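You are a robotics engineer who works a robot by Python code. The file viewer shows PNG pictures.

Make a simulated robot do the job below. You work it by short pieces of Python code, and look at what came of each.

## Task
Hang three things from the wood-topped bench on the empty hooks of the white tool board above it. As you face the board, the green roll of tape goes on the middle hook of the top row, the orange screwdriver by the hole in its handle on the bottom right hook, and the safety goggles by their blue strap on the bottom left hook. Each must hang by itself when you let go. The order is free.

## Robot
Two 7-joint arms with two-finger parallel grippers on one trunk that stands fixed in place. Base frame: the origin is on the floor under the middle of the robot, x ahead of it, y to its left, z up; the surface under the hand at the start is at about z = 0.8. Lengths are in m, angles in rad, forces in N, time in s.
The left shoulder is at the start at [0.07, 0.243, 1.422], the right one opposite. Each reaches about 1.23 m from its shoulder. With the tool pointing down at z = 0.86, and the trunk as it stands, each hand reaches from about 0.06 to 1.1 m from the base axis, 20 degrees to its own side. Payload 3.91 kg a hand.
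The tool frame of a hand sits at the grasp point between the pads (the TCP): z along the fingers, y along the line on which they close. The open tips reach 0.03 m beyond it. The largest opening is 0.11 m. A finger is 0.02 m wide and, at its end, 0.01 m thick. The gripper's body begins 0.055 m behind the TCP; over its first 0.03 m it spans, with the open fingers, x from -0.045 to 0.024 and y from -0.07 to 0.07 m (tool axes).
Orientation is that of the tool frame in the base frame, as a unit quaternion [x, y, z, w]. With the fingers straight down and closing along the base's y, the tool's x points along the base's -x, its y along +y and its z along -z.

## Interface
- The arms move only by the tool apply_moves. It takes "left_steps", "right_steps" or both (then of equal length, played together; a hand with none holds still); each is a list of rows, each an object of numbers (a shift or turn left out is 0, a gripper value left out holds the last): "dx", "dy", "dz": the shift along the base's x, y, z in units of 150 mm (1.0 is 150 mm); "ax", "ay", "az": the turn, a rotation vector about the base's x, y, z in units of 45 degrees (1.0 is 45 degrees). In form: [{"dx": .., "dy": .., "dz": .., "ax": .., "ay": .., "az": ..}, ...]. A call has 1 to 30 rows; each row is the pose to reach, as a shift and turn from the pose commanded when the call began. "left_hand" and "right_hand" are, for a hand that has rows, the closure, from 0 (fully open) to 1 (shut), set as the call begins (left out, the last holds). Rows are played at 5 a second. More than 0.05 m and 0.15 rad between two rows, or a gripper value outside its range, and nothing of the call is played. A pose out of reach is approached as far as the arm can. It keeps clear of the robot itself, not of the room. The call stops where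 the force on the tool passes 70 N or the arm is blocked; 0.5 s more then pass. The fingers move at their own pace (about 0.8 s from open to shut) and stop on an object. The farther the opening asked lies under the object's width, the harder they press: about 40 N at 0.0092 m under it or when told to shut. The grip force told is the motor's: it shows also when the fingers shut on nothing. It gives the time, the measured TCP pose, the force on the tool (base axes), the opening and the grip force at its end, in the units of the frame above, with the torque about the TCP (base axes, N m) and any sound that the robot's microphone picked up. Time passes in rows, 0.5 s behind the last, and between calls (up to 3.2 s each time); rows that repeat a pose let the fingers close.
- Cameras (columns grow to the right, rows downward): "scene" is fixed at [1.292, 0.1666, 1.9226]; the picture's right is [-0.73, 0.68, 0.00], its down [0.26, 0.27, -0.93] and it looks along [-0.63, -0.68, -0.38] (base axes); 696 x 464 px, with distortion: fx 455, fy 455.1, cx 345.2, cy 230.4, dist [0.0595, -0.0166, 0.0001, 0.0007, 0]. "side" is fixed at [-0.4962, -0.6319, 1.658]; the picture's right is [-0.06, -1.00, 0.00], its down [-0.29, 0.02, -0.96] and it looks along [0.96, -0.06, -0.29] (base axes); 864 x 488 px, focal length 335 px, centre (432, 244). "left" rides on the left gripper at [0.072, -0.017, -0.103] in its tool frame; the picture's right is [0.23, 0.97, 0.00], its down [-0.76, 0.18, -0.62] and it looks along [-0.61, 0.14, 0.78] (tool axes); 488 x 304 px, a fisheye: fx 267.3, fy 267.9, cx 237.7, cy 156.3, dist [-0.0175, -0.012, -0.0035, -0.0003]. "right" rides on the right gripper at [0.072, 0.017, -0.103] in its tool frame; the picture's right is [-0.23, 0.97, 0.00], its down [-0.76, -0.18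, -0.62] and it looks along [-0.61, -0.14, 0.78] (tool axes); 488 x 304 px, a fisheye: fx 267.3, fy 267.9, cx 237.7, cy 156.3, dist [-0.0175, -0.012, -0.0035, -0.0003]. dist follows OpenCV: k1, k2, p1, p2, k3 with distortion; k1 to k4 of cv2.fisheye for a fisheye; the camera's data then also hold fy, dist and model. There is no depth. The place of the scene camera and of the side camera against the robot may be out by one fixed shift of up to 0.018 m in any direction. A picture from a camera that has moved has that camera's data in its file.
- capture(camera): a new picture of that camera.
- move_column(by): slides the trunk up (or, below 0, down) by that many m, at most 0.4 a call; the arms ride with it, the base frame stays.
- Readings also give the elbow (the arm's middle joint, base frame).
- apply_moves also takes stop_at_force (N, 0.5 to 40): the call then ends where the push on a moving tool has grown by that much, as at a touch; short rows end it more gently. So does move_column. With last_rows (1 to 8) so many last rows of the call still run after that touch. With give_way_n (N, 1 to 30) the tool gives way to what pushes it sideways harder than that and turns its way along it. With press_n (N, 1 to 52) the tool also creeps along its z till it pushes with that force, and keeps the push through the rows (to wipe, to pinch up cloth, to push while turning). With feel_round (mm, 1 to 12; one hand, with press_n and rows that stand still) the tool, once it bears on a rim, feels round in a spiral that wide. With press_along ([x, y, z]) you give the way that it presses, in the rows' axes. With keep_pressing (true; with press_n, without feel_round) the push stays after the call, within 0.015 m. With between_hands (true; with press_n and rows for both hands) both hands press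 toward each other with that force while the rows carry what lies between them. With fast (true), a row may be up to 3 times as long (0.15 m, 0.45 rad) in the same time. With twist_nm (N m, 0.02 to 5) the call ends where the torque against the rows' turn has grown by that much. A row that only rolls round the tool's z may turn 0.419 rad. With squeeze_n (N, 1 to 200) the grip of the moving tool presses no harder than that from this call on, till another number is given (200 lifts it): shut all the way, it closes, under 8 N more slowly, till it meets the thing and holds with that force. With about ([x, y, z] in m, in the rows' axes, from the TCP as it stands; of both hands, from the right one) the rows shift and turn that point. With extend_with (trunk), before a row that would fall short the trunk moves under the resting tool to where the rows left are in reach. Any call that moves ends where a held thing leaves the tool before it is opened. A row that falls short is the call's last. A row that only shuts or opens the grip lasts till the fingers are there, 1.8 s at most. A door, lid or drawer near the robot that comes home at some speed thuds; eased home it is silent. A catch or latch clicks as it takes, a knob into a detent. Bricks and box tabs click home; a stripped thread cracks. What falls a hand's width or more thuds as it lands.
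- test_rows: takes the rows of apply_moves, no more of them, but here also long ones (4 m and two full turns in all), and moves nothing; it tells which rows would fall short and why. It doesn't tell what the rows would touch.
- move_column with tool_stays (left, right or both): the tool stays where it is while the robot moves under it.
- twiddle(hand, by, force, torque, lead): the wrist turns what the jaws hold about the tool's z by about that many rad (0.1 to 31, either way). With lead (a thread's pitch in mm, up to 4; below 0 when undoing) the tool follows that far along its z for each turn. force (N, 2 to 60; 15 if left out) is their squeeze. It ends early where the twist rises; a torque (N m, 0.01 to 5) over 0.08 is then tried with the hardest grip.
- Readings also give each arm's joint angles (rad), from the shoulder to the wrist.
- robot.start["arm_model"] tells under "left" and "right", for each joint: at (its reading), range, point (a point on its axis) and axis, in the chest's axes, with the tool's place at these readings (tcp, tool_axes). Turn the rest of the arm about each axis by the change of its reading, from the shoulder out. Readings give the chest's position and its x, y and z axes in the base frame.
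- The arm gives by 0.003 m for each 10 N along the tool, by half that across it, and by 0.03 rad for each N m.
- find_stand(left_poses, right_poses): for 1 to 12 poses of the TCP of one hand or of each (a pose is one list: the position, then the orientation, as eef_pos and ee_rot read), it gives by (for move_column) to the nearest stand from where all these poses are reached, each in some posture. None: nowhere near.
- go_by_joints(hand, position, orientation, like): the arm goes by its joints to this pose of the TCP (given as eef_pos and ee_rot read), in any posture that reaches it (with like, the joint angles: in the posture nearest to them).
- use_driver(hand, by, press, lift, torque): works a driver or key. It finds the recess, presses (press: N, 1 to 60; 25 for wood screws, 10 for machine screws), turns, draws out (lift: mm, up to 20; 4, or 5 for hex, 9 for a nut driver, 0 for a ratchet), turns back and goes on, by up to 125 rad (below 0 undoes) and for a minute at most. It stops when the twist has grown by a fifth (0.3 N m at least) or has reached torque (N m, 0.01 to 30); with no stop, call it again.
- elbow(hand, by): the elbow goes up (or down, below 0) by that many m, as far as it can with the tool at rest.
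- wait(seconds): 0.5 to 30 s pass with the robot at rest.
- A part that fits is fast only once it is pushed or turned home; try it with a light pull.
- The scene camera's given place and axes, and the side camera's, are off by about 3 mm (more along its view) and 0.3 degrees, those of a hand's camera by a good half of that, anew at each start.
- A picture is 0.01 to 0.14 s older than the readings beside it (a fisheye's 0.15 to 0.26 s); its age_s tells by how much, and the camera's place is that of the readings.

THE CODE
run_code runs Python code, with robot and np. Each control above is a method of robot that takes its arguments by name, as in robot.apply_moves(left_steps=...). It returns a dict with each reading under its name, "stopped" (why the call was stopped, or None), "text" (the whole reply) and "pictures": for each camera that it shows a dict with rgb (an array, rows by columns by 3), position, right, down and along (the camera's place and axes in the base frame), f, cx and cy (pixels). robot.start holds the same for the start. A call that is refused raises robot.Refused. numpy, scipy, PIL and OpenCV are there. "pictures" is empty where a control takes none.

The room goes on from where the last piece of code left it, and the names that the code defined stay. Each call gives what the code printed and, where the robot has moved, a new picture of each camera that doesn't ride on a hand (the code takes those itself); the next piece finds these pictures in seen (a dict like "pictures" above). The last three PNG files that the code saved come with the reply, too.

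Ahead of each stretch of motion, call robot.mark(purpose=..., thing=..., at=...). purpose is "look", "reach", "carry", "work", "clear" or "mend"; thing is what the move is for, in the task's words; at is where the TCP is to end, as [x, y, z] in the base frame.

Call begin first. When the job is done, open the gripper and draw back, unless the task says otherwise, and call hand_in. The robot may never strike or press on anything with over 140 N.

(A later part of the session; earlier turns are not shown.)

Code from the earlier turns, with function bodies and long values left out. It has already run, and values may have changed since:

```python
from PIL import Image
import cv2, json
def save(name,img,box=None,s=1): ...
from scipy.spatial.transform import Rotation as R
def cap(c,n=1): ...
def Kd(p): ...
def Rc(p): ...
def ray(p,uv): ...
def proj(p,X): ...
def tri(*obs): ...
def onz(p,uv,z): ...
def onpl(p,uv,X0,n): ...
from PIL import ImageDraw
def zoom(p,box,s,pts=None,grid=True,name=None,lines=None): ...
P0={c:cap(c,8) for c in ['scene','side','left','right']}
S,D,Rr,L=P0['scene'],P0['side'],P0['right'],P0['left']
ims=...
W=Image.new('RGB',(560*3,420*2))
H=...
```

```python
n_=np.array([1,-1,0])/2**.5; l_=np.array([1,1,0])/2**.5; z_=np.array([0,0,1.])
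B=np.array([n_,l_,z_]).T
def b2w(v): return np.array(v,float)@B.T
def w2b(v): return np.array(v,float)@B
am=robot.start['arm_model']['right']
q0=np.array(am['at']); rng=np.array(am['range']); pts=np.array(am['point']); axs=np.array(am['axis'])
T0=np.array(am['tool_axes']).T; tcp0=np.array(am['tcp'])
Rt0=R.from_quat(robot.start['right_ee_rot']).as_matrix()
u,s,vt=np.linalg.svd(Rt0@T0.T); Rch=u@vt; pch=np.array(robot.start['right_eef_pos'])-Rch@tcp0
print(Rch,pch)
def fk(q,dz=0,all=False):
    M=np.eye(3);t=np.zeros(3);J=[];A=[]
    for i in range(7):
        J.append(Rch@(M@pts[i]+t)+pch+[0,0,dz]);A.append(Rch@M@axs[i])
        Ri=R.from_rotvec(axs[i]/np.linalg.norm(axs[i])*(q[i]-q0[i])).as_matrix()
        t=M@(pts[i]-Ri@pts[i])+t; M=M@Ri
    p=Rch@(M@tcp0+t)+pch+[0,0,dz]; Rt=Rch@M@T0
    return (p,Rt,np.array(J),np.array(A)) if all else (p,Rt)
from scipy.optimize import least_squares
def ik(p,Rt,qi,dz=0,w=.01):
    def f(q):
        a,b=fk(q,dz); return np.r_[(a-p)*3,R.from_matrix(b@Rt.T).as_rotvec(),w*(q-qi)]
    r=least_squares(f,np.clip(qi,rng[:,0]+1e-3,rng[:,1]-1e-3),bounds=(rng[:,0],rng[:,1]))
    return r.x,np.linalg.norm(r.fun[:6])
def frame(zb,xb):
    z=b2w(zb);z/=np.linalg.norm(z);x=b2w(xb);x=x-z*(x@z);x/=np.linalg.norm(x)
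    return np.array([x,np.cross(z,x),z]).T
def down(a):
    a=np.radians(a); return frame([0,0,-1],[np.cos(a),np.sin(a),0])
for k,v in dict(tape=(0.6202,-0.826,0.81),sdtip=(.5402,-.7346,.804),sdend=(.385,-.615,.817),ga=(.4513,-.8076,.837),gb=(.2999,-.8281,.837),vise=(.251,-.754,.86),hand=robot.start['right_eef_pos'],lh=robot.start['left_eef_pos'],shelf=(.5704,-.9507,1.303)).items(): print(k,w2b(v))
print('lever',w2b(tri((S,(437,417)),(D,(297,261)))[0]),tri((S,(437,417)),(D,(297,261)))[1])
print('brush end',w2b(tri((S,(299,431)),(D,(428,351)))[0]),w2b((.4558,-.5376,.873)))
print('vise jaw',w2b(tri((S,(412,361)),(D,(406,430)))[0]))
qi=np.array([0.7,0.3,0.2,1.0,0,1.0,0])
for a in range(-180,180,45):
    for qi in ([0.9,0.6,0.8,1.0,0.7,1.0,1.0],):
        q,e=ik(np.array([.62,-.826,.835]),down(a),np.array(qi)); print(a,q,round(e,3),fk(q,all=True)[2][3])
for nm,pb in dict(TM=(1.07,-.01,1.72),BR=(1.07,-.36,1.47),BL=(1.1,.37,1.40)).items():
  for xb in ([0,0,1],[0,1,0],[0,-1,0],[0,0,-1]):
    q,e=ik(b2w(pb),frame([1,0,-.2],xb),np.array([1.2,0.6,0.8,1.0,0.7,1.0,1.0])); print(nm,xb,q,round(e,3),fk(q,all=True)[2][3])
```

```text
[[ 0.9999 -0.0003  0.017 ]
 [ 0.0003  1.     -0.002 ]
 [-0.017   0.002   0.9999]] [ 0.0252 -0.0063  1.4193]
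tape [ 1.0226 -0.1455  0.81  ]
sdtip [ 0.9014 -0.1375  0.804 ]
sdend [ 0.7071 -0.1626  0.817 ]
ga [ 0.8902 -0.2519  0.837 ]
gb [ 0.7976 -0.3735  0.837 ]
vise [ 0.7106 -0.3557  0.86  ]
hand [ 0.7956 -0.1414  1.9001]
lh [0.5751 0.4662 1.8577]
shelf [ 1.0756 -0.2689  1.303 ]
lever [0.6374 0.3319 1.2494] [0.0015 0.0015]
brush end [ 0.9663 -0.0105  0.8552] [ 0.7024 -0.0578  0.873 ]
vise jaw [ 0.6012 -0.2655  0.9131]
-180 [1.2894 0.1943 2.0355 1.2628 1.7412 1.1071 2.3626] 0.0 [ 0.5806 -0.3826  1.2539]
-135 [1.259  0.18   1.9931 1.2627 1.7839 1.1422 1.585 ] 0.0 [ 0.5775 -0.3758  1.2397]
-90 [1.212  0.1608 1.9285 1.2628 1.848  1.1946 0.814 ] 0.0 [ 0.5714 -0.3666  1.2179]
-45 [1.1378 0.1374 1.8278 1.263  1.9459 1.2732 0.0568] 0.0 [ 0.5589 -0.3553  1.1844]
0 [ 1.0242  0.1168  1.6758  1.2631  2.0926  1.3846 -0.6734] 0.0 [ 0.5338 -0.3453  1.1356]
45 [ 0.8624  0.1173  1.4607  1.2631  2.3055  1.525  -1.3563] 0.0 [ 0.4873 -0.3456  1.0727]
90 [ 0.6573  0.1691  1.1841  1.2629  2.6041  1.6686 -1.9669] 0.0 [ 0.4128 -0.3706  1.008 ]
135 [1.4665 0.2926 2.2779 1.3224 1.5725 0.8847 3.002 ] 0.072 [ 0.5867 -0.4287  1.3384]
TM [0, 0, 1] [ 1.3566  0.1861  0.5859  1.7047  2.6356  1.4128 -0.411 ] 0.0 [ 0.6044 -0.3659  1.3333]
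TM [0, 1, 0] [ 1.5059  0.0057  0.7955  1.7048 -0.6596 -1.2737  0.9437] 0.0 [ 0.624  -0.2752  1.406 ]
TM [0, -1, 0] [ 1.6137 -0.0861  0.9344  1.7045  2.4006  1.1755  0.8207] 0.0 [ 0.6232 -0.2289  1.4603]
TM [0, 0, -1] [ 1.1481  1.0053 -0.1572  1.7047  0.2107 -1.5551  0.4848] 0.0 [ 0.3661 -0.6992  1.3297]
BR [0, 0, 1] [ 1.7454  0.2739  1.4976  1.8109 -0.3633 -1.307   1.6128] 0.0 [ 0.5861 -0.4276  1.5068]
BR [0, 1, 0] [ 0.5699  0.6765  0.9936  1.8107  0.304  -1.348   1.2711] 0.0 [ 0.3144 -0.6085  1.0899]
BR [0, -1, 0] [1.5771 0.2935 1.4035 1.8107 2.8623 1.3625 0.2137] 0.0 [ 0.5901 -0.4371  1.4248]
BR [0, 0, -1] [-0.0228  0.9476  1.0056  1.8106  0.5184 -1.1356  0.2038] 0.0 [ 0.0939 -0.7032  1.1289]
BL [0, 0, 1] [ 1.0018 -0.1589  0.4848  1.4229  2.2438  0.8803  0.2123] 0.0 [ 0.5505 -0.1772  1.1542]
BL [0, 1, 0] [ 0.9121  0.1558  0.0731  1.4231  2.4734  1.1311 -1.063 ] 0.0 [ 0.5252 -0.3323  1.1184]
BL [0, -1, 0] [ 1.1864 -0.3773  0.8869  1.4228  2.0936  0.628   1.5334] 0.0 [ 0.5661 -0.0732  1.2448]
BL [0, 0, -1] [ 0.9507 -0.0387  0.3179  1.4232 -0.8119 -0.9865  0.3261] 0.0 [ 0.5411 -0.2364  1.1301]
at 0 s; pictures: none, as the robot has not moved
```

```python
from scipy.interpolate import CubicSpline, PchipInterpolator
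from scipy.spatial.transform import Slerp, RotationSpline
last=dict(robot.start)
def pose(): return np.array(last['right_eef_pos']),R.from_quat(last['right_ee_rot']).as_matrix()
cmd=list(pose())
def row(p,Rt,base=None):
    b=base or cmd
    d=(p-b[0])/.15; a=R.from_matrix(Rt@b[1].T).as_rotvec()/(np.pi/4)
    return dict(zip(['dx','dy','dz','ax','ay','az'],map(float,np.r_[d,a])))
def path(wps,v=.045,w=.135,ramp=3,start=None):
    wps=[tuple(start or cmd)]+list(wps)
    Pp=np.array([a for a,b in wps]); Rs=R.from_matrix(np.array([b for a,b in wps]))
    seg=np.maximum(np.linalg.norm(np.diff(Pp,axis=0),axis=1)/v,(Rs[1:]*Rs[:-1].inv()).magnitude()/w)+1e-6
    t=np.r_[0,np.cumsum(seg)]
    fp=PchipInterpolator(t,w2b(Pp)); fr=Slerp(t,Rs)
    tt=np.linspace(0,t[-1],600); pp=fp(tt); rr=fr(tt)
    s=np.r_[0,np.cumsum(np.maximum(np.linalg.norm(np.diff(pp,axis=0),axis=1)/v,(rr[1:]*rr[:-1].inv()).magnitude()/w)+1e-12)]
    N=1
    while True:
        sp=np.minimum(1,np.minimum(np.arange(1,N+1),np.arange(N,0,-1))/ramp)
        if sp.sum()>=s[-1]: break
        N+=1
    ts=np.clip(np.interp(np.cumsum(sp)/sp.sum()*s[-1],s,tt),0,t[-1])
    return [(b2w(fp(x)),fr(x).as_matrix()) for x in ts]
def show(r):
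    p,Rt=pose()
    print('t',r.get('t'),'stopped',r['stopped'],'| pos(b)',w2b(p),'err mm',(w2b(p-cmd[0])*1000).round(1),'rot err',R.from_matrix(Rt@cmd[1].T).magnitude().round(4),'| F(b)',w2b(r['right_ft_force']).round(1),'T',w2b(r['right_torque']).round(2),'w',r['right_width'],'g',r['right_grasp_force'],'\n   q',r['right_joint angles'],'elbow',r['right_elbow'],'chest',r.get('chest position'))
def play(ps,hand=None,**kw):
    global last,cmd
    for i in range(0,len(ps),30):
        ch=ps[i:i+30]
        k=dict(kw)
        if hand is not None: k['right_hand']=hand
        r=robot.apply_moves(right_steps=[row(*x) for x in ch],**k); last=r
        if r['stopped']:
            cmd=list(pose()); print(r['text']); break
        cmd=list(ch[-1])
    show(r); return r
def test(ps):
    idx=np.unique(np.linspace(0,len(ps)-1,min(30,len(ps))).round().astype(int))
    print(robot.test_rows(right_steps=[row(*ps[i]) for i in idx])['text'])
p1=path([(b2w((.83,-.143,1.45)),down(-65)),(b2w((1.0,-.146,1.02)),down(0))])
print(len(p1))
p2=path([(b2w((1.022,-.146,.833)),down(0))],start=p1[-1])
p3=path([(b2w((.97,-.14,1.0)),frame([.15,0,-1],[1,0,0])),(b2w((.9,-.08,1.35)),frame([1,0,-1],[0,0,1])),(b2w((1.0,-.01,1.69)),frame([1,0,-.15],[0,0,1]))],start=p2[-1])
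test(p1); test(p1+p2+p3)
```

```text
23
every row is in reach
every row is in reach
at 0 s; pictures: scene, side
```

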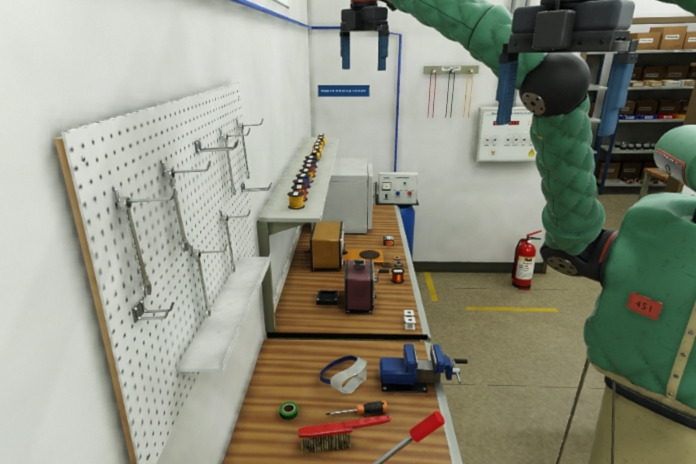

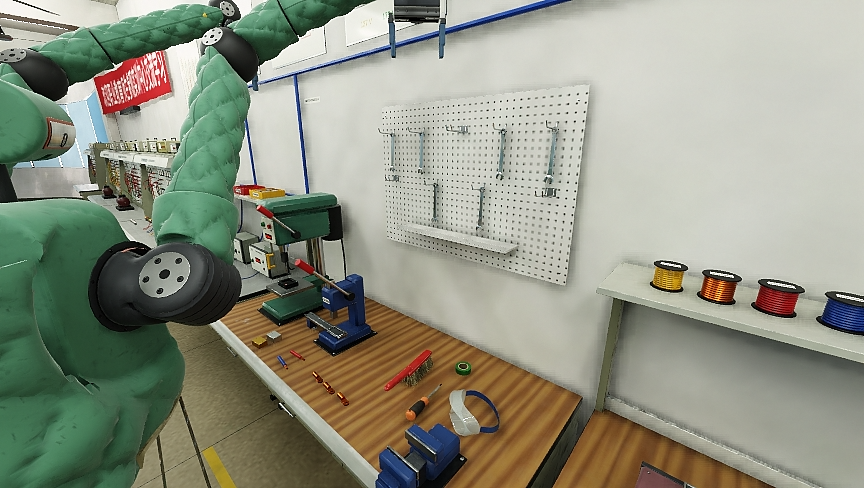

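```python
robot.mark(purpose='reach',thing='green roll of tape',at=[.62,-.826,.834])
p1=path([(b2w((.85,-.143,1.42)),down(-63)),(b2w((1.0,-.146,.97)),down(0))])
play(p1,hand=0.1)
A1=cap('right',6)
zoom(A1,(0,0,488,304),3,name='a.png',pts=proj(A1,[(0.6202,-0.826,0.818),(.391,-.6149,.834)]))
```

```text
Traceback (most recent call last):
  File "code7", line 4, in <module>
    play(p1,hand=0.1)
    ~~~~^^^^^^^^^^^^^
  File "code6", line 39, in play
    show(r); return r
    ~~~~^^^
  File "code6", line 28, in show
    print('t',r.get('t'),'stopped',r['stopped'],'| pos(b)',w2b(p),'err mm',(w2b(p-cmd[0])*1000).round(1),'rot err',R.from_matrix(Rt@cmd[1].T).magnitude().round(4),'| F(b)',w2b(r['right_ft_force']).round(1),'T',w2b(r['right_torque']).round(2),'w',r['right_width'],'g',r['right_grasp_force'],'\n   q',r['right_joint angles'],'elbow',r['right_elbow'],'chest',r.get('chest position'))
                                                                                                                   ^^^^^^^^^^^^^^^^^^^^^^^^^^^^^^^^^^^^^^^^^^^^
AttributeError: 'float' object has no attribute 'round'
at 6 s; pictures: scene, side
```

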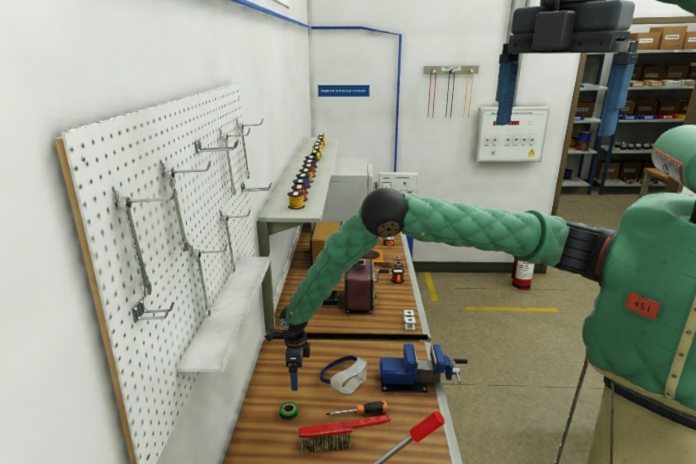

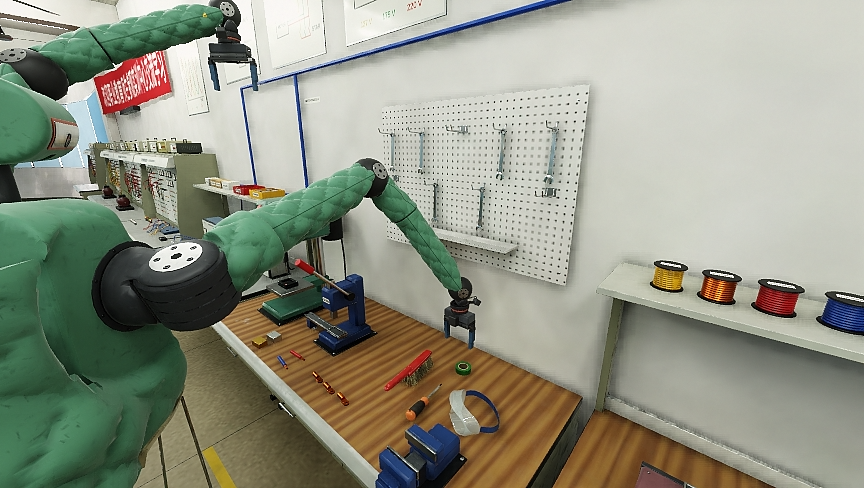

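```python
def show(r):
    p,Rt=pose()
    print('t',r.get('t'),'stopped',r['stopped'],'| pos(b)',w2b(p),'err mm',(w2b(p-cmd[0])*1000).round(1),'rot err',round(float(R.from_matrix(Rt@cmd[1].T).magnitude()),4),'| F(b)',w2b(r['right_ft_force']).round(1),'T',w2b(r['right_torque']).round(2),'w',r['right_width'],'g',r['right_grasp_force'],'\n   q',r['right_joint angles'],'elbow',r['right_elbow'],'chest',r.get('chest position'))
show(last); print(last['text'])
A1=cap('right',6)
zoom(A1,(0,0,488,304),3,name='a.png',pts=proj(A1,[(0.6202,-0.826,0.818),(.391,-.6149,.834)]))
```

```text
t 6.1 stopped None | pos(b) [ 0.9975 -0.1453  0.972 ] err mm [-2.5  0.7  2. ] rot err 0.0044 | F(b) [-0.1  0.2  0.3] T [-0.01  0.06  0.01] w 0.0991 g 0.1 
   q [1.95, 0.469, 2.491, 1.52, 0.873, 0.6, -0.658] elbow [0.5218, -0.5057, 1.5687] chest [0.0148, -0.0058, 1.4203]
t: 6.1
left_eef_pos: [0.7359, -0.0776, 1.8569]
left_ee_rot: [-0.001, 1.0, 0.002, -0.002]
left_ft_force: [-0.7, -0.1, -0.1]
left_torque: [0.01, -0.03, 0.02]
left_width: 0.1099
left_grasp_force: 0.0
left_joint angles: [2.409, 0.122, -1.705, 0.956, -0.848, 2.004, -2.199]
left_elbow: [0.437, 0.2722, 1.8199]
right_eef_pos: [0.6026, -0.8081, 0.972]
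right_ee_rot: [0.925, -0.381, 0.0, -0.001]
right_ft_force: [0.1, 0.2, 0.3]
right_torque: [0.03, 0.05, 0.01]
right_width: 0.0991
right_grasp_force: 0.1
right_joint angles: [1.95, 0.469, 2.491, 1.52, 0.873, 0.6, -0.658]
right_elbow: [0.5218, -0.5057, 1.5687]
right joints allow a turn about the tool's z of: [3.84, -2.443]
trunk travel left (down, up): [-0.867, 0.073]
chest position: [0.0148, -0.0058, 1.4203]
chest axes: [[0.9999, 0.0001, -0.0101], [0.0, 1.0, 0.0039], [0.0101, -0.0039, 0.9999]]
at 6 s; pictures: a.png
```

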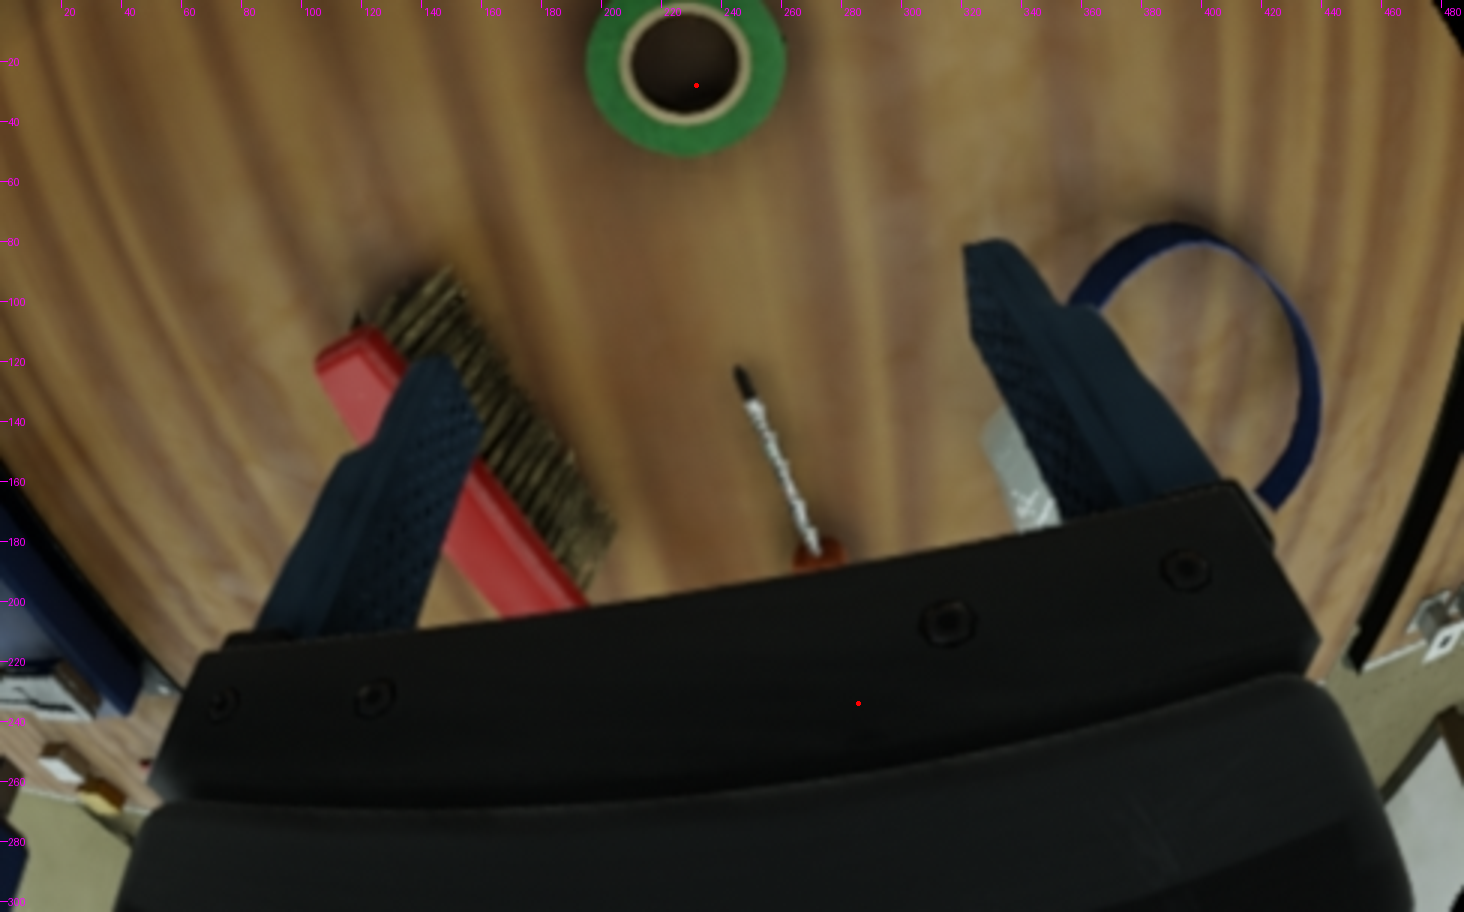

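```python
S1=cap('scene',6);D1=cap('side',6)
def fingers(p,Rt,w):
    out=[]
    for s in (-1,1):
        out.append([p+Rt@np.array([x,s*(w/2+y),.03]) for x,y in [(-.01,0),(.01,0),(.01,.01),(-.01,.01),(-.01,0)]])
    return out
p,Rt=pose(); F=fingers(p,Rt,.0991)
pl=np.array(last['left_eef_pos']);Rl=R.from_quat(last['left_ee_rot']).as_matrix();Fl=fingers(pl,Rl,.11)
F0=fingers(np.array(robot.start['right_eef_pos']),Rt0,.11)
def tile(ims,nc,name):
    w=max(i.width for i in ims);h=max(i.height for i in ims)
    W=Image.new('RGB',(w*nc,h*((len(ims)+nc-1)//nc)))
    for i,im in enumerate(ims): W.paste(im,(w*(i%nc),h*(i//nc)))
    W.save(name)
tile([zoom(D1,(435,310,485,360),10,lines=[proj(D1,f) for f in F]),zoom(S1,(270,355,320,405),10,lines=[proj(S1,f) for f in F]),zoom(D1,(210,55,260,105),10,lines=[proj(D1,f) for f in Fl]),
zoom(S1,(490,50,615,175),4,lines=[proj(S1,f) for f in Fl]),zoom(S,(335,30,395,90),8,lines=[proj(S,f) for f in F0]),zoom(D,(387,10,449,70),8,lines=[proj(D,f) for f in F0])],3,'a.png')
zoom(A1,(100,0,400,200),4,name='b.png',lines=[proj(A1,f) for f in F])
print(w2b(onz(A1,(228,21),.818)),w2b(onz(A1,(210,21),.818)),w2b(onz(A1,(246,21),.818)),w2b(onz(A1,(195,21),.818)),w2b(onz(A1,(261.5,21),.818)))
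print(w2b(onz(A1,(245.5,121.5),.804)))
for o in [(S,(325.4,413.6)),(D,(441.3,383.6)),(Rr,(224.3,14.5))]:
    X,e=tri((A1,(245.5,121.5)),o);print(w2b(X),e)
```

```text
[ 1.0302 -0.1438  0.818 ] [ 1.0345 -0.1273  0.818 ] [ 1.0264 -0.1603  0.818 ] [ 1.0384 -0.1135  0.818 ] [ 1.0235 -0.1746  0.818 ]
[ 0.908  -0.1346  0.804 ]
[ 0.9004 -0.1358  0.7984] [0.0041 0.0041]
[ 0.9058 -0.1334  0.8013] [0.0011 0.0011]
[ 0.9065 -0.1377  0.8019] [0.0033 0.0033]
at 6 s; pictures: a.png, b.png
```

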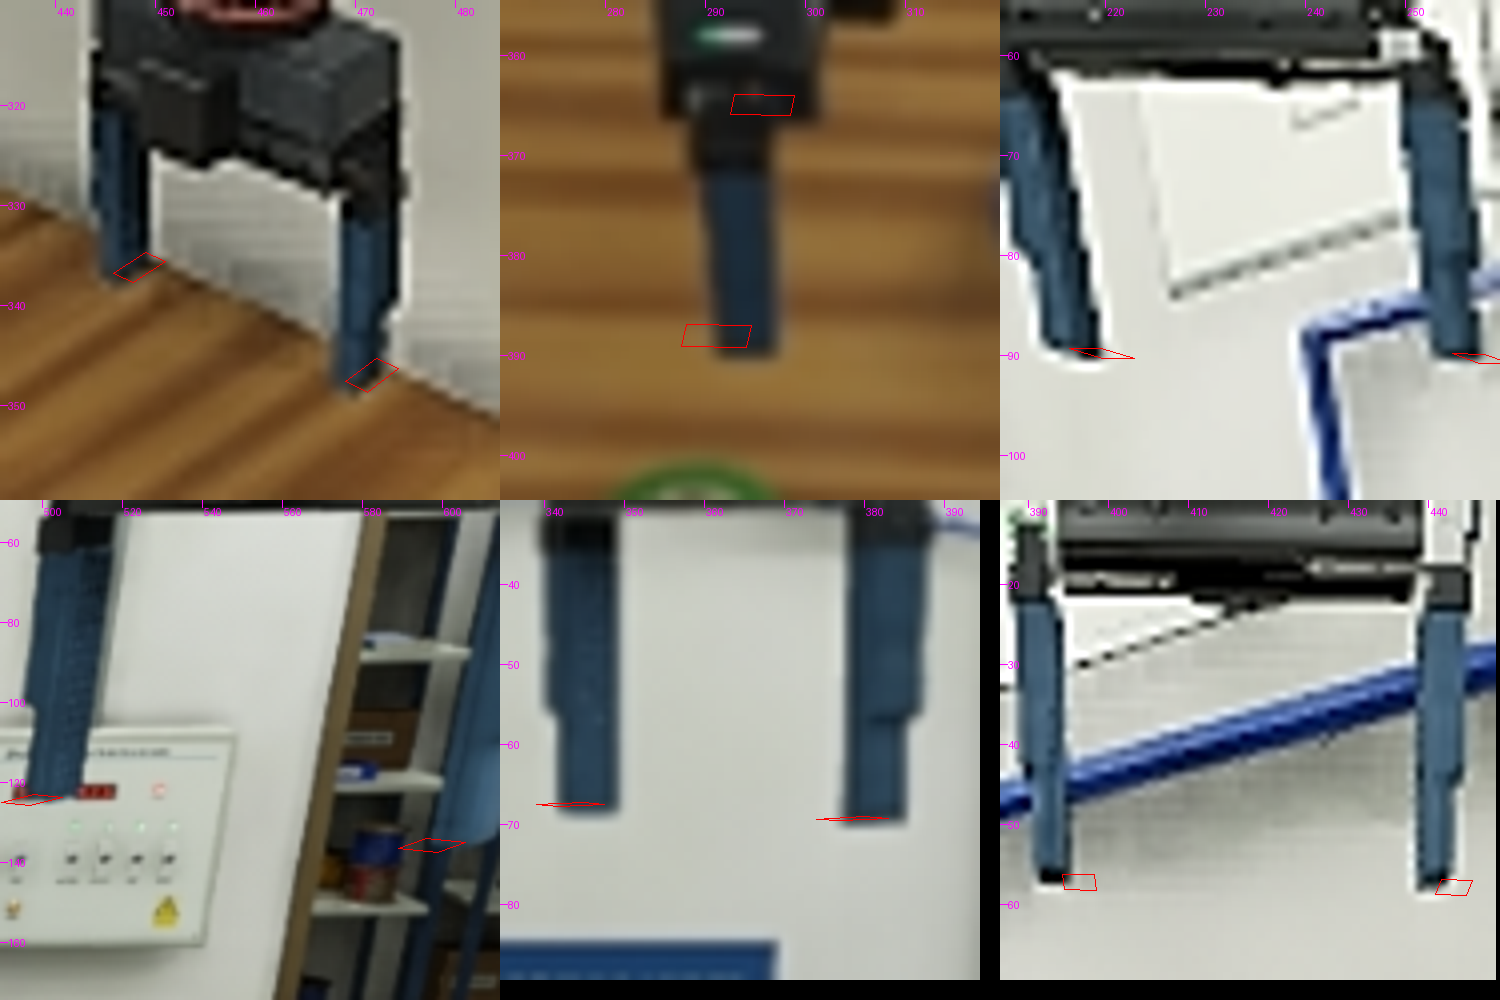

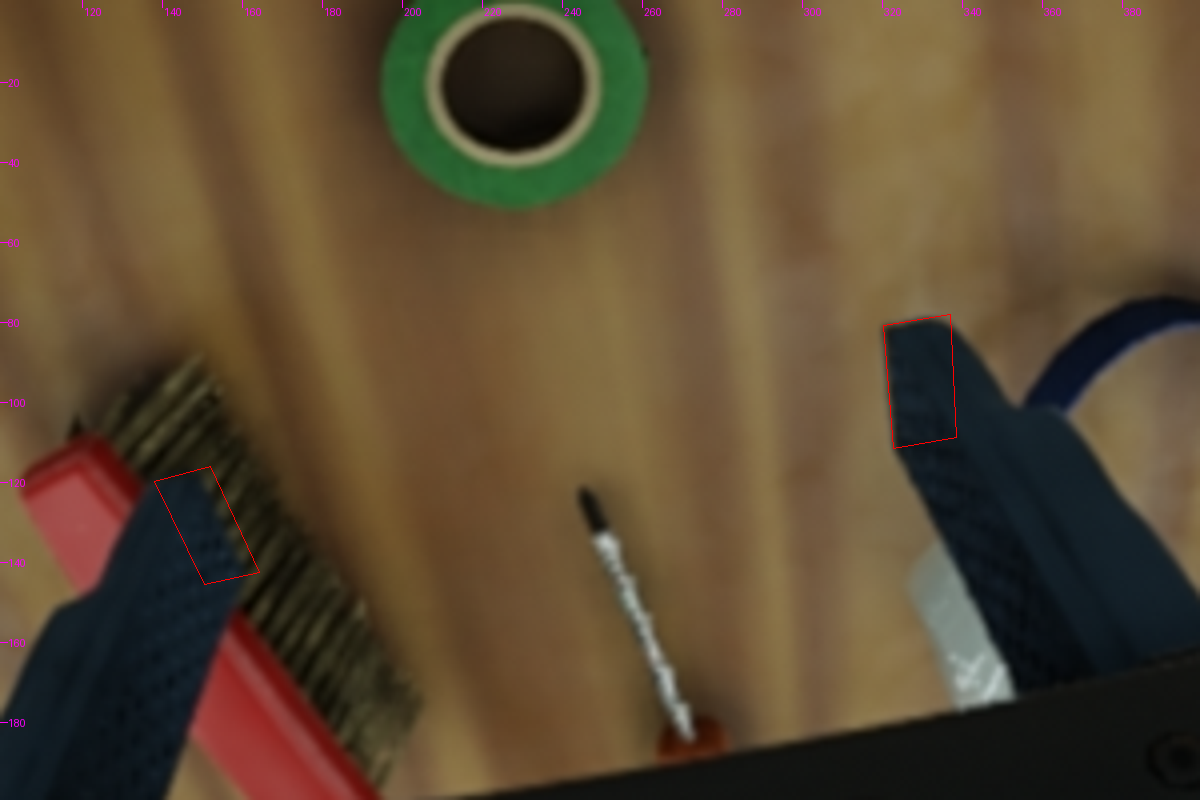

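```python
cen=lambda f: np.mean(f[:4],0)
cal=[]
for f in F: cal+= [('side',cen(f),proj(D,cen(f))+(-1.6,.2)),]
cal+=[('scene',cen(F[0]),proj(S,cen(F[0]))+(3.0,.8)),('scene',cen(F[1]),proj(S,cen(F[1]))+(3.0,.8))]
for f in Fl: cal+=[('side',cen(f),proj(D,cen(f))+(-2.7,0))]
cal+=[('scene',cen(Fl[0]),proj(S,cen(Fl[0]))+(6.3,-.3))]
for f in F0: cal+=[('scene',cen(f),proj(S,cen(f))+(2.3,.8)),('side',cen(f),proj(D,cen(f))+(-3,-.2))]
def adj(p,dt,dr):
    q=dict(p);M=R.from_rotvec(dr).as_matrix();q['position']=p['position']+dt
    for k in('right','down','along'):q[k]=M@p[k]
    return q
def cams(x): return {'scene':adj(S,x[:3]+x[3:6],x[6:9]),'side':adj(D,x[:3]+x[9:12],x[12:15])}
multi=[[('scene',(288.3,407.7)),('side',(462.9,365.7)),(Rr,(208,36.5)),(A1,(228,21))],[('scene',(325.4,413.6)),('side',(441.3,383.6)),(Rr,(224.3,14.5)),(A1,(245.5,121.5))]]
def f(x):
    c=cams(x);r=[(proj(c[k],X)-uv)/.5 for k,X,uv in cal]
    for m in multi:
        ob=[(c[k] if isinstance(k,str) else k,uv) for k,uv in m];X=x[15+3*[id(a) for a in multi].index(id(m)):][:3]
        r+=[(proj(p,X)-uv)/.6 for p,uv in ob]
    return np.r_[np.concatenate(r),x[:3]/.01,x[3:6]/.003,x[6:9]/.005,x[9:12]/.003,x[12:15]/.005]
sol=least_squares(f,np.r_[np.zeros(15),.62,-.83,.82,.54,-.73,.8]);xc=sol.x;print(xc,np.abs(sol.fun).max())
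print(w2b(xc[15:18]),w2b(xc[18:21]))
def fixS(p): return adj(p,xc[:3]+xc[3:6],xc[6:9])
def fixD(p): return adj(p,xc[:3]+xc[9:12],xc[12:15])
Sc,Dc=fixS(S),fixD(D)
for k,v in H.items():
    X,e=tri(*[(Sc if p is S else Dc if p is D else p,uv) for p,uv in v]);print(k,w2b(X),e)
robot.mark(purpose='reach',thing='green roll of tape',at=list(map(float,b2w((1.031,-.144,.834)))))
play(path([(b2w((1.032,-.1445,.872)),down(0))],v=.035,ramp=2),hand=0.15)
A2=cap('right',6)
zoom(A2,(0,0,488,304),3,name='a.png',pts=proj(A2,[xc[15:18],xc[18:21]]))
```

```text
[ 0.0046 -0.0064  0.0005  0.0021 -0.     -0.0002 -0.0036 -0.0024 -0.003  -0.0016 -0.0006  0.0003  0.0018  0.0008 -0.0001  0.6265 -0.8304  0.8182  0.5464
 -0.7376  0.8041] 1.9240444389216314
[ 1.0302 -0.1442  0.8182] [ 0.9079 -0.1352  0.8041]
TM Ltip [ 1.0835 -0.002   1.7223] [0.0002 0.0002]
TM Rtip [ 1.0853 -0.0218  1.7234] [0.0005 0.0005]
TM Lbend [ 1.0931 -0.0022  1.7063] [0.0002 0.0002]
TM Rbend [ 1.0944 -0.0209  1.7064] [0. 0.]
TM Lroot [ 1.1711 -0.0023  1.7023] [0.0002 0.0002]
TM Rroot [ 1.1739 -0.0234  1.7014] [0.0003 0.0003]
BR Ltip [ 1.0845 -0.3586  1.5204] [0.001  0.0014 0.0013]
BR Rtip [ 1.0852 -0.3803  1.5207] [0.0017 0.0023 0.0014]
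BR Lbend [ 1.0957 -0.3574  1.502 ] [0.0015 0.0015 0.002 ]
BR Rbend [ 1.0958 -0.3783  1.5024] [0.0018 0.0025 0.0024]
BR Lroot [ 1.1734 -0.3574  1.4966] [0.0013 0.0013]
BR Rroot [ 1.1741 -0.3803  1.4965] [0.0006 0.0006]
BL Ltip [1.121  0.3833 1.5231] [0.005 0.005]
BL Rtip [1.1207 0.3605 1.5228] [0.0042 0.0042]
BL Lbend [1.1279 0.3818 1.5016] [0.0008 0.0008]
BL Rbend [1.1274 0.3593 1.5017] [0.0002 0.0002]
BL Lroot [1.1712 0.38   1.4978] [0.0013 0.0013]
BL Rroot [1.1729 0.3558 1.4979] [0.0004 0.0004]
board TL [1.1781 0.4507 1.8202] [0.0001 0.0001]
board TR [ 1.1777 -0.4499  1.8198] [0.0012 0.0012]
shelf FR [ 1.0834 -0.2716  1.3033] [0.0027 0.0027]
t 7.3 stopped None | pos(b) [ 1.0307 -0.1452  0.8752] err mm [-1.3 -0.7  3.2] rot err 0.0065 | F(b) [ 0.3 -0.   0.3] T [ 0.01 -0.01 -0.01] w 0.0938 g 0.1 
   q [1.611, 0.379, 2.389, 1.3, 1.246, 0.792, -0.749] elbow [0.5638, -0.4663, 1.4142] chest [0.0139, -0.0054, 1.4242]
at 7 s; pictures: scene, side, a.png
```

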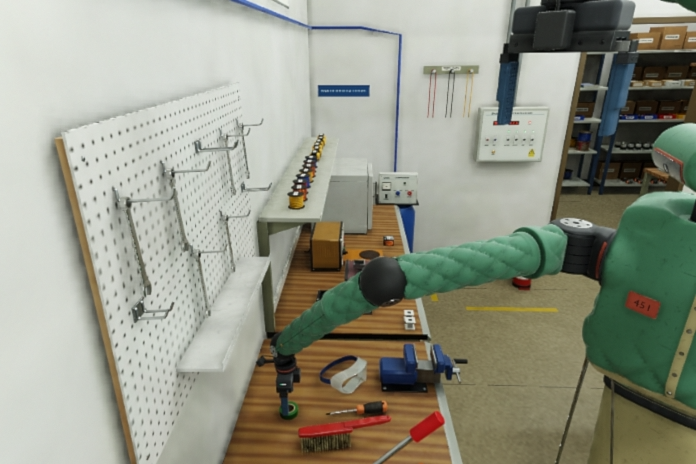

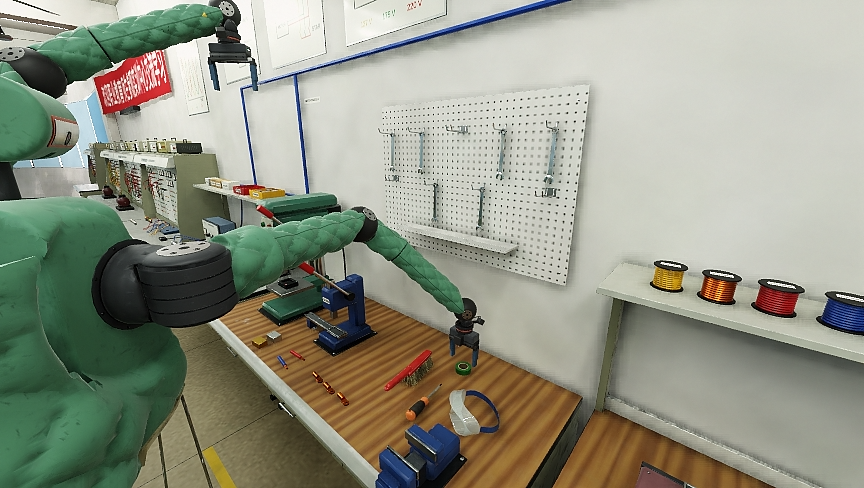

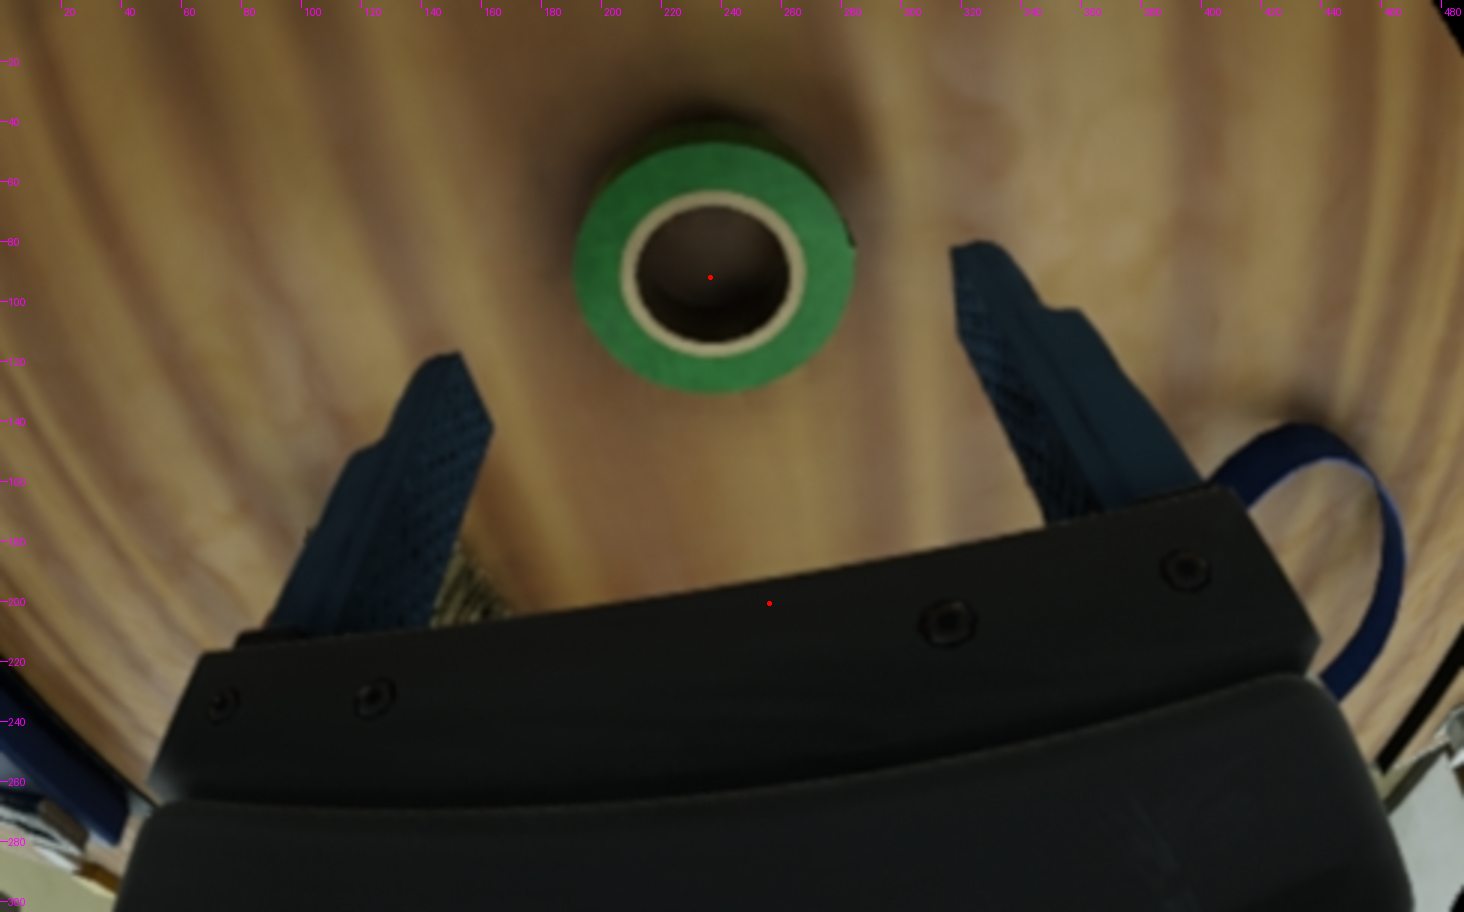

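```python
r=robot.capture(camera='right');print(r['text'])
print(w2b(onz(A2,(237.2,91.5),.819)),w2b(onz(A2,(211.5,91),.819)),w2b(onz(A2,(263,91),.819)),w2b(onz(A2,(190.6,90),.819)),w2b(onz(A2,(284,90),.819)))
print(w2b(tri((A1,(228,21)),(A2,(237.2,91.5)))[0]))
play(path([(b2w((1.0315,-.1445,.8325)),down(0))],v=.02,ramp=2))
play([tuple(cmd)],hand=1.0,squeeze_n=25)
A3=cap('right',4)
zoom(A3,(0,0,488,304),3,name='a.png')
```

```text
taken
[ 1.0309 -0.1451  0.819 ] [ 1.0352 -0.1288  0.819 ] [ 1.0276 -0.1616  0.819 ] [ 1.0394 -0.1156  0.819 ] [ 1.0255 -0.1754  0.819 ]
[ 1.03   -0.1443  0.817 ]
t 8.4 stopped None | pos(b) [ 1.0294 -0.1428  0.8332] err mm [-2.1  1.7  0.7] rot err 0.006 | F(b) [ 0.2  0.6 -0.1] T [-0.01 -0.01  0.01] w 0.0938 g 0.1 
   q [1.491, 0.333, 2.327, 1.248, 1.395, 0.857, -0.764] elbow [0.5689, -0.4468, 1.3535] chest [0.0151, -0.0051, 1.4194]
t 10.2 stopped None | pos(b) [ 1.03   -0.1438  0.8339] err mm [-1.5  0.7  1.4] rot err 0.0024 | F(b) [ 0.9 -0.8  0.9] T [-0.04  0.01  0.04] w 0.0614 g 23.2 
   q [1.491, 0.333, 2.327, 1.248, 1.396, 0.853, -0.764] elbow [0.5689, -0.4468, 1.3535] chest [0.0149, -0.0053, 1.4196]
at 10 s; pictures: scene, side, a.png
```

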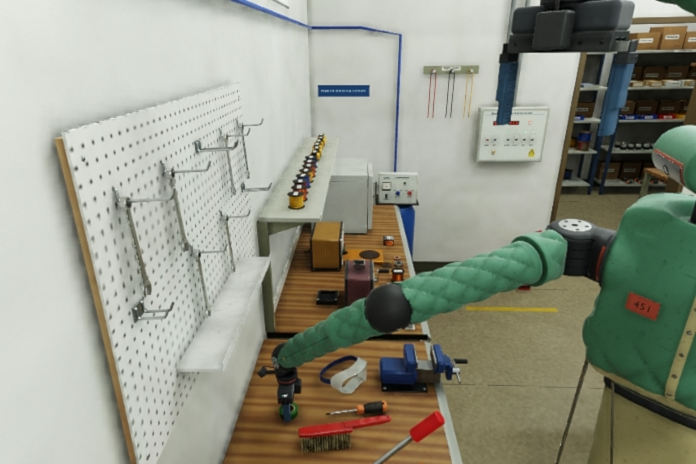

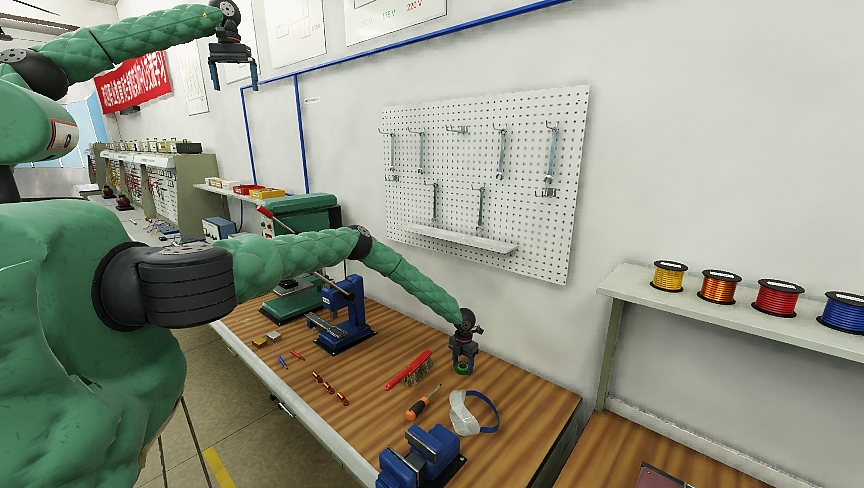

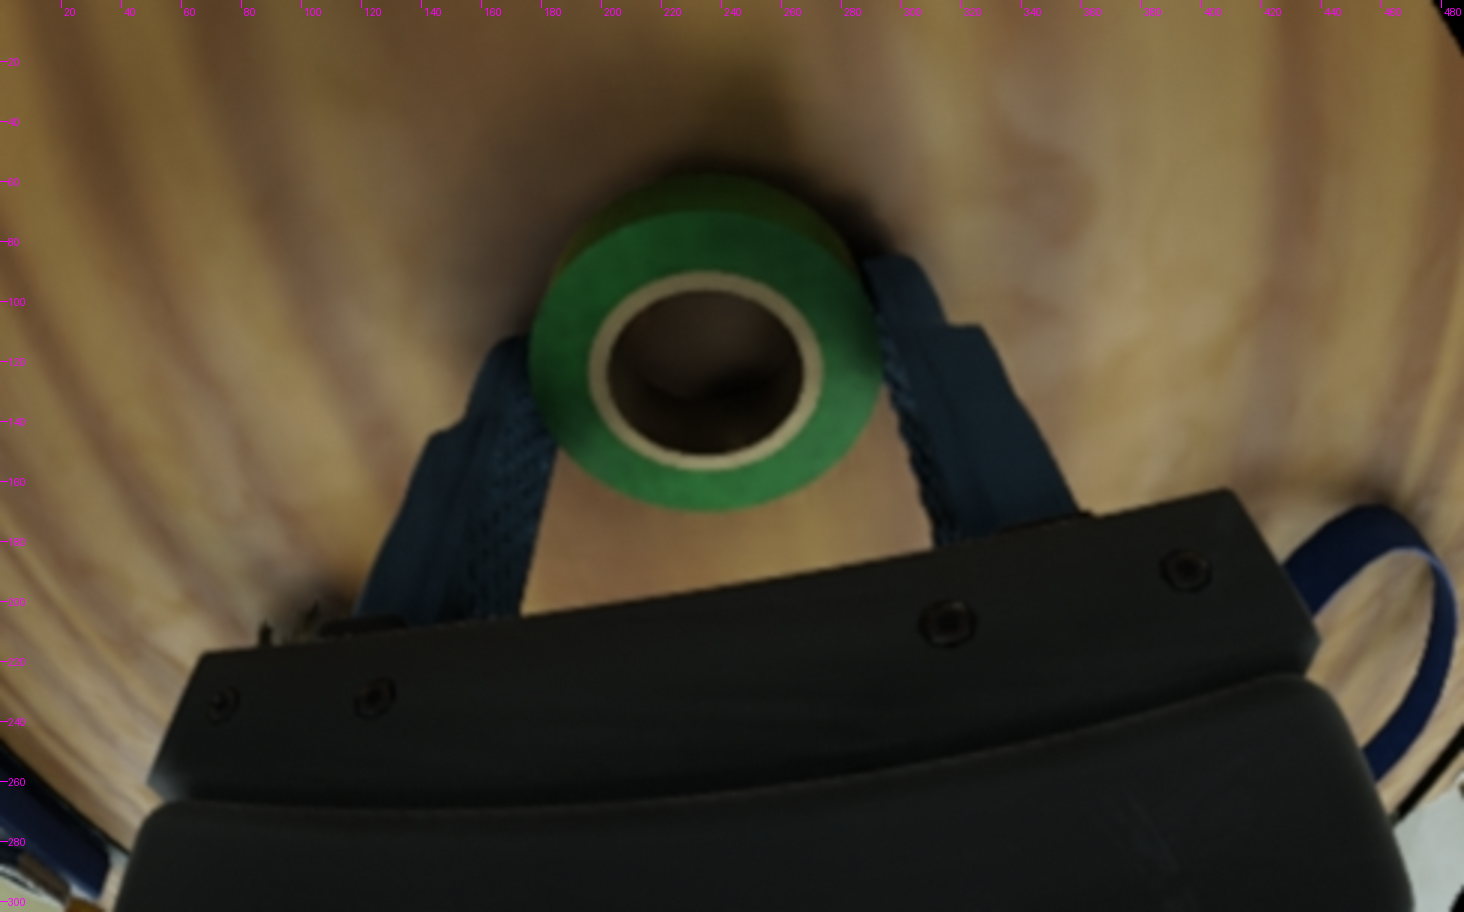

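```python
def pit(d): 
    d=np.radians(d); return frame([np.cos(d),0,-np.sin(d)],[np.sin(d),0,np.cos(d)])
def mk(pu,th,pb): robot.mark(purpose=pu,thing=th,at=list(map(float,b2w(pb))))
ps=path([(b2w((1.025,-.143,.89)),pit(90)),(b2w((.92,-.08,1.33)),pit(52)),(b2w((1.0,-.012,1.70)),pit(15))])
print(len(ps)); test(ps)
mk('carry','green roll of tape',(1.105,-.012,1.70))
play(ps)
A4=cap('right',6);S4=fixS(cap('scene',4));D4=fixD(cap('side',4))
TM=b2w([(1.084,-.002,1.722),(1.084,-.022,1.722),(1.094,-.002,1.706),(1.094,-.022,1.706),(1.172,-.002,1.702),(1.172,-.022,1.702)])
zoom(A4,(120,0,360,200),6,name='a.png',pts=proj(A4,TM))
```

```text
23
every row is in reach
t: 13.8
left_eef_pos: [0.7354, -0.0768, 1.8572]
left_ee_rot: [0.0, 1.0, 0.002, -0.002]
left_ft_force: [-0.5, 0.5, -0.1]
left_torque: [-0.02, -0.03, 0.01]
left_width: 0.1099
left_grasp_force: 0.2
left_joint angles: [2.409, 0.115, -1.705, 0.948, -0.848, 2.005, -2.199]
left_elbow: [0.4342, 0.2681, 1.8228]
right_eef_pos: [0.602, -0.7791, 1.0669]
right_ee_rot: [0.916, -0.378, 0.121, 0.049]
right_ft_force: [-0.5, -0.1, 0.3]
right_torque: [0.03, -0.01, -0.02]
right_width: 0.0429
right_grasp_force: 0.0
right_joint angles: [1.072, -0.054, 1.403, 1.773, 2.248, 1.609, -0.813]
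right_elbow: [0.5499, -0.2477, 1.1657]
right joints allow a turn about the tool's z of: [4.014, -2.618]
trunk travel left (down, up): [-0.866, 0.074]
chest position: [0.0133, -0.0017, 1.4216]
chest axes: [[1.0, -0.0002, -0.0095], [0.0002, 1.0, 0.0016], [0.0095, -0.0016, 1.0]]
heard: thud
stopped in row 7 (right hand): the held thing left the tool; the commanded pose is now the measured one
t 13.8 stopped stopped in row 7 (right hand): the held thing left the tool; the commanded pose is now the measured one | pos(b) [ 0.9766 -0.1252  1.0669] err mm [0. 0. 0.] rot err 0.0 | F(b) [-0.3 -0.4  0.3] T [ 0.03  0.01 -0.02] w 0.0429 g 0.0 
   q [1.072, -0.054, 1.403, 1.773, 2.248, 1.609, -0.813] elbow [0.5499, -0.2477, 1.1657] chest [0.0133, -0.0017, 1.4216]
at 15 s; pictures: scene, side, a.png
```

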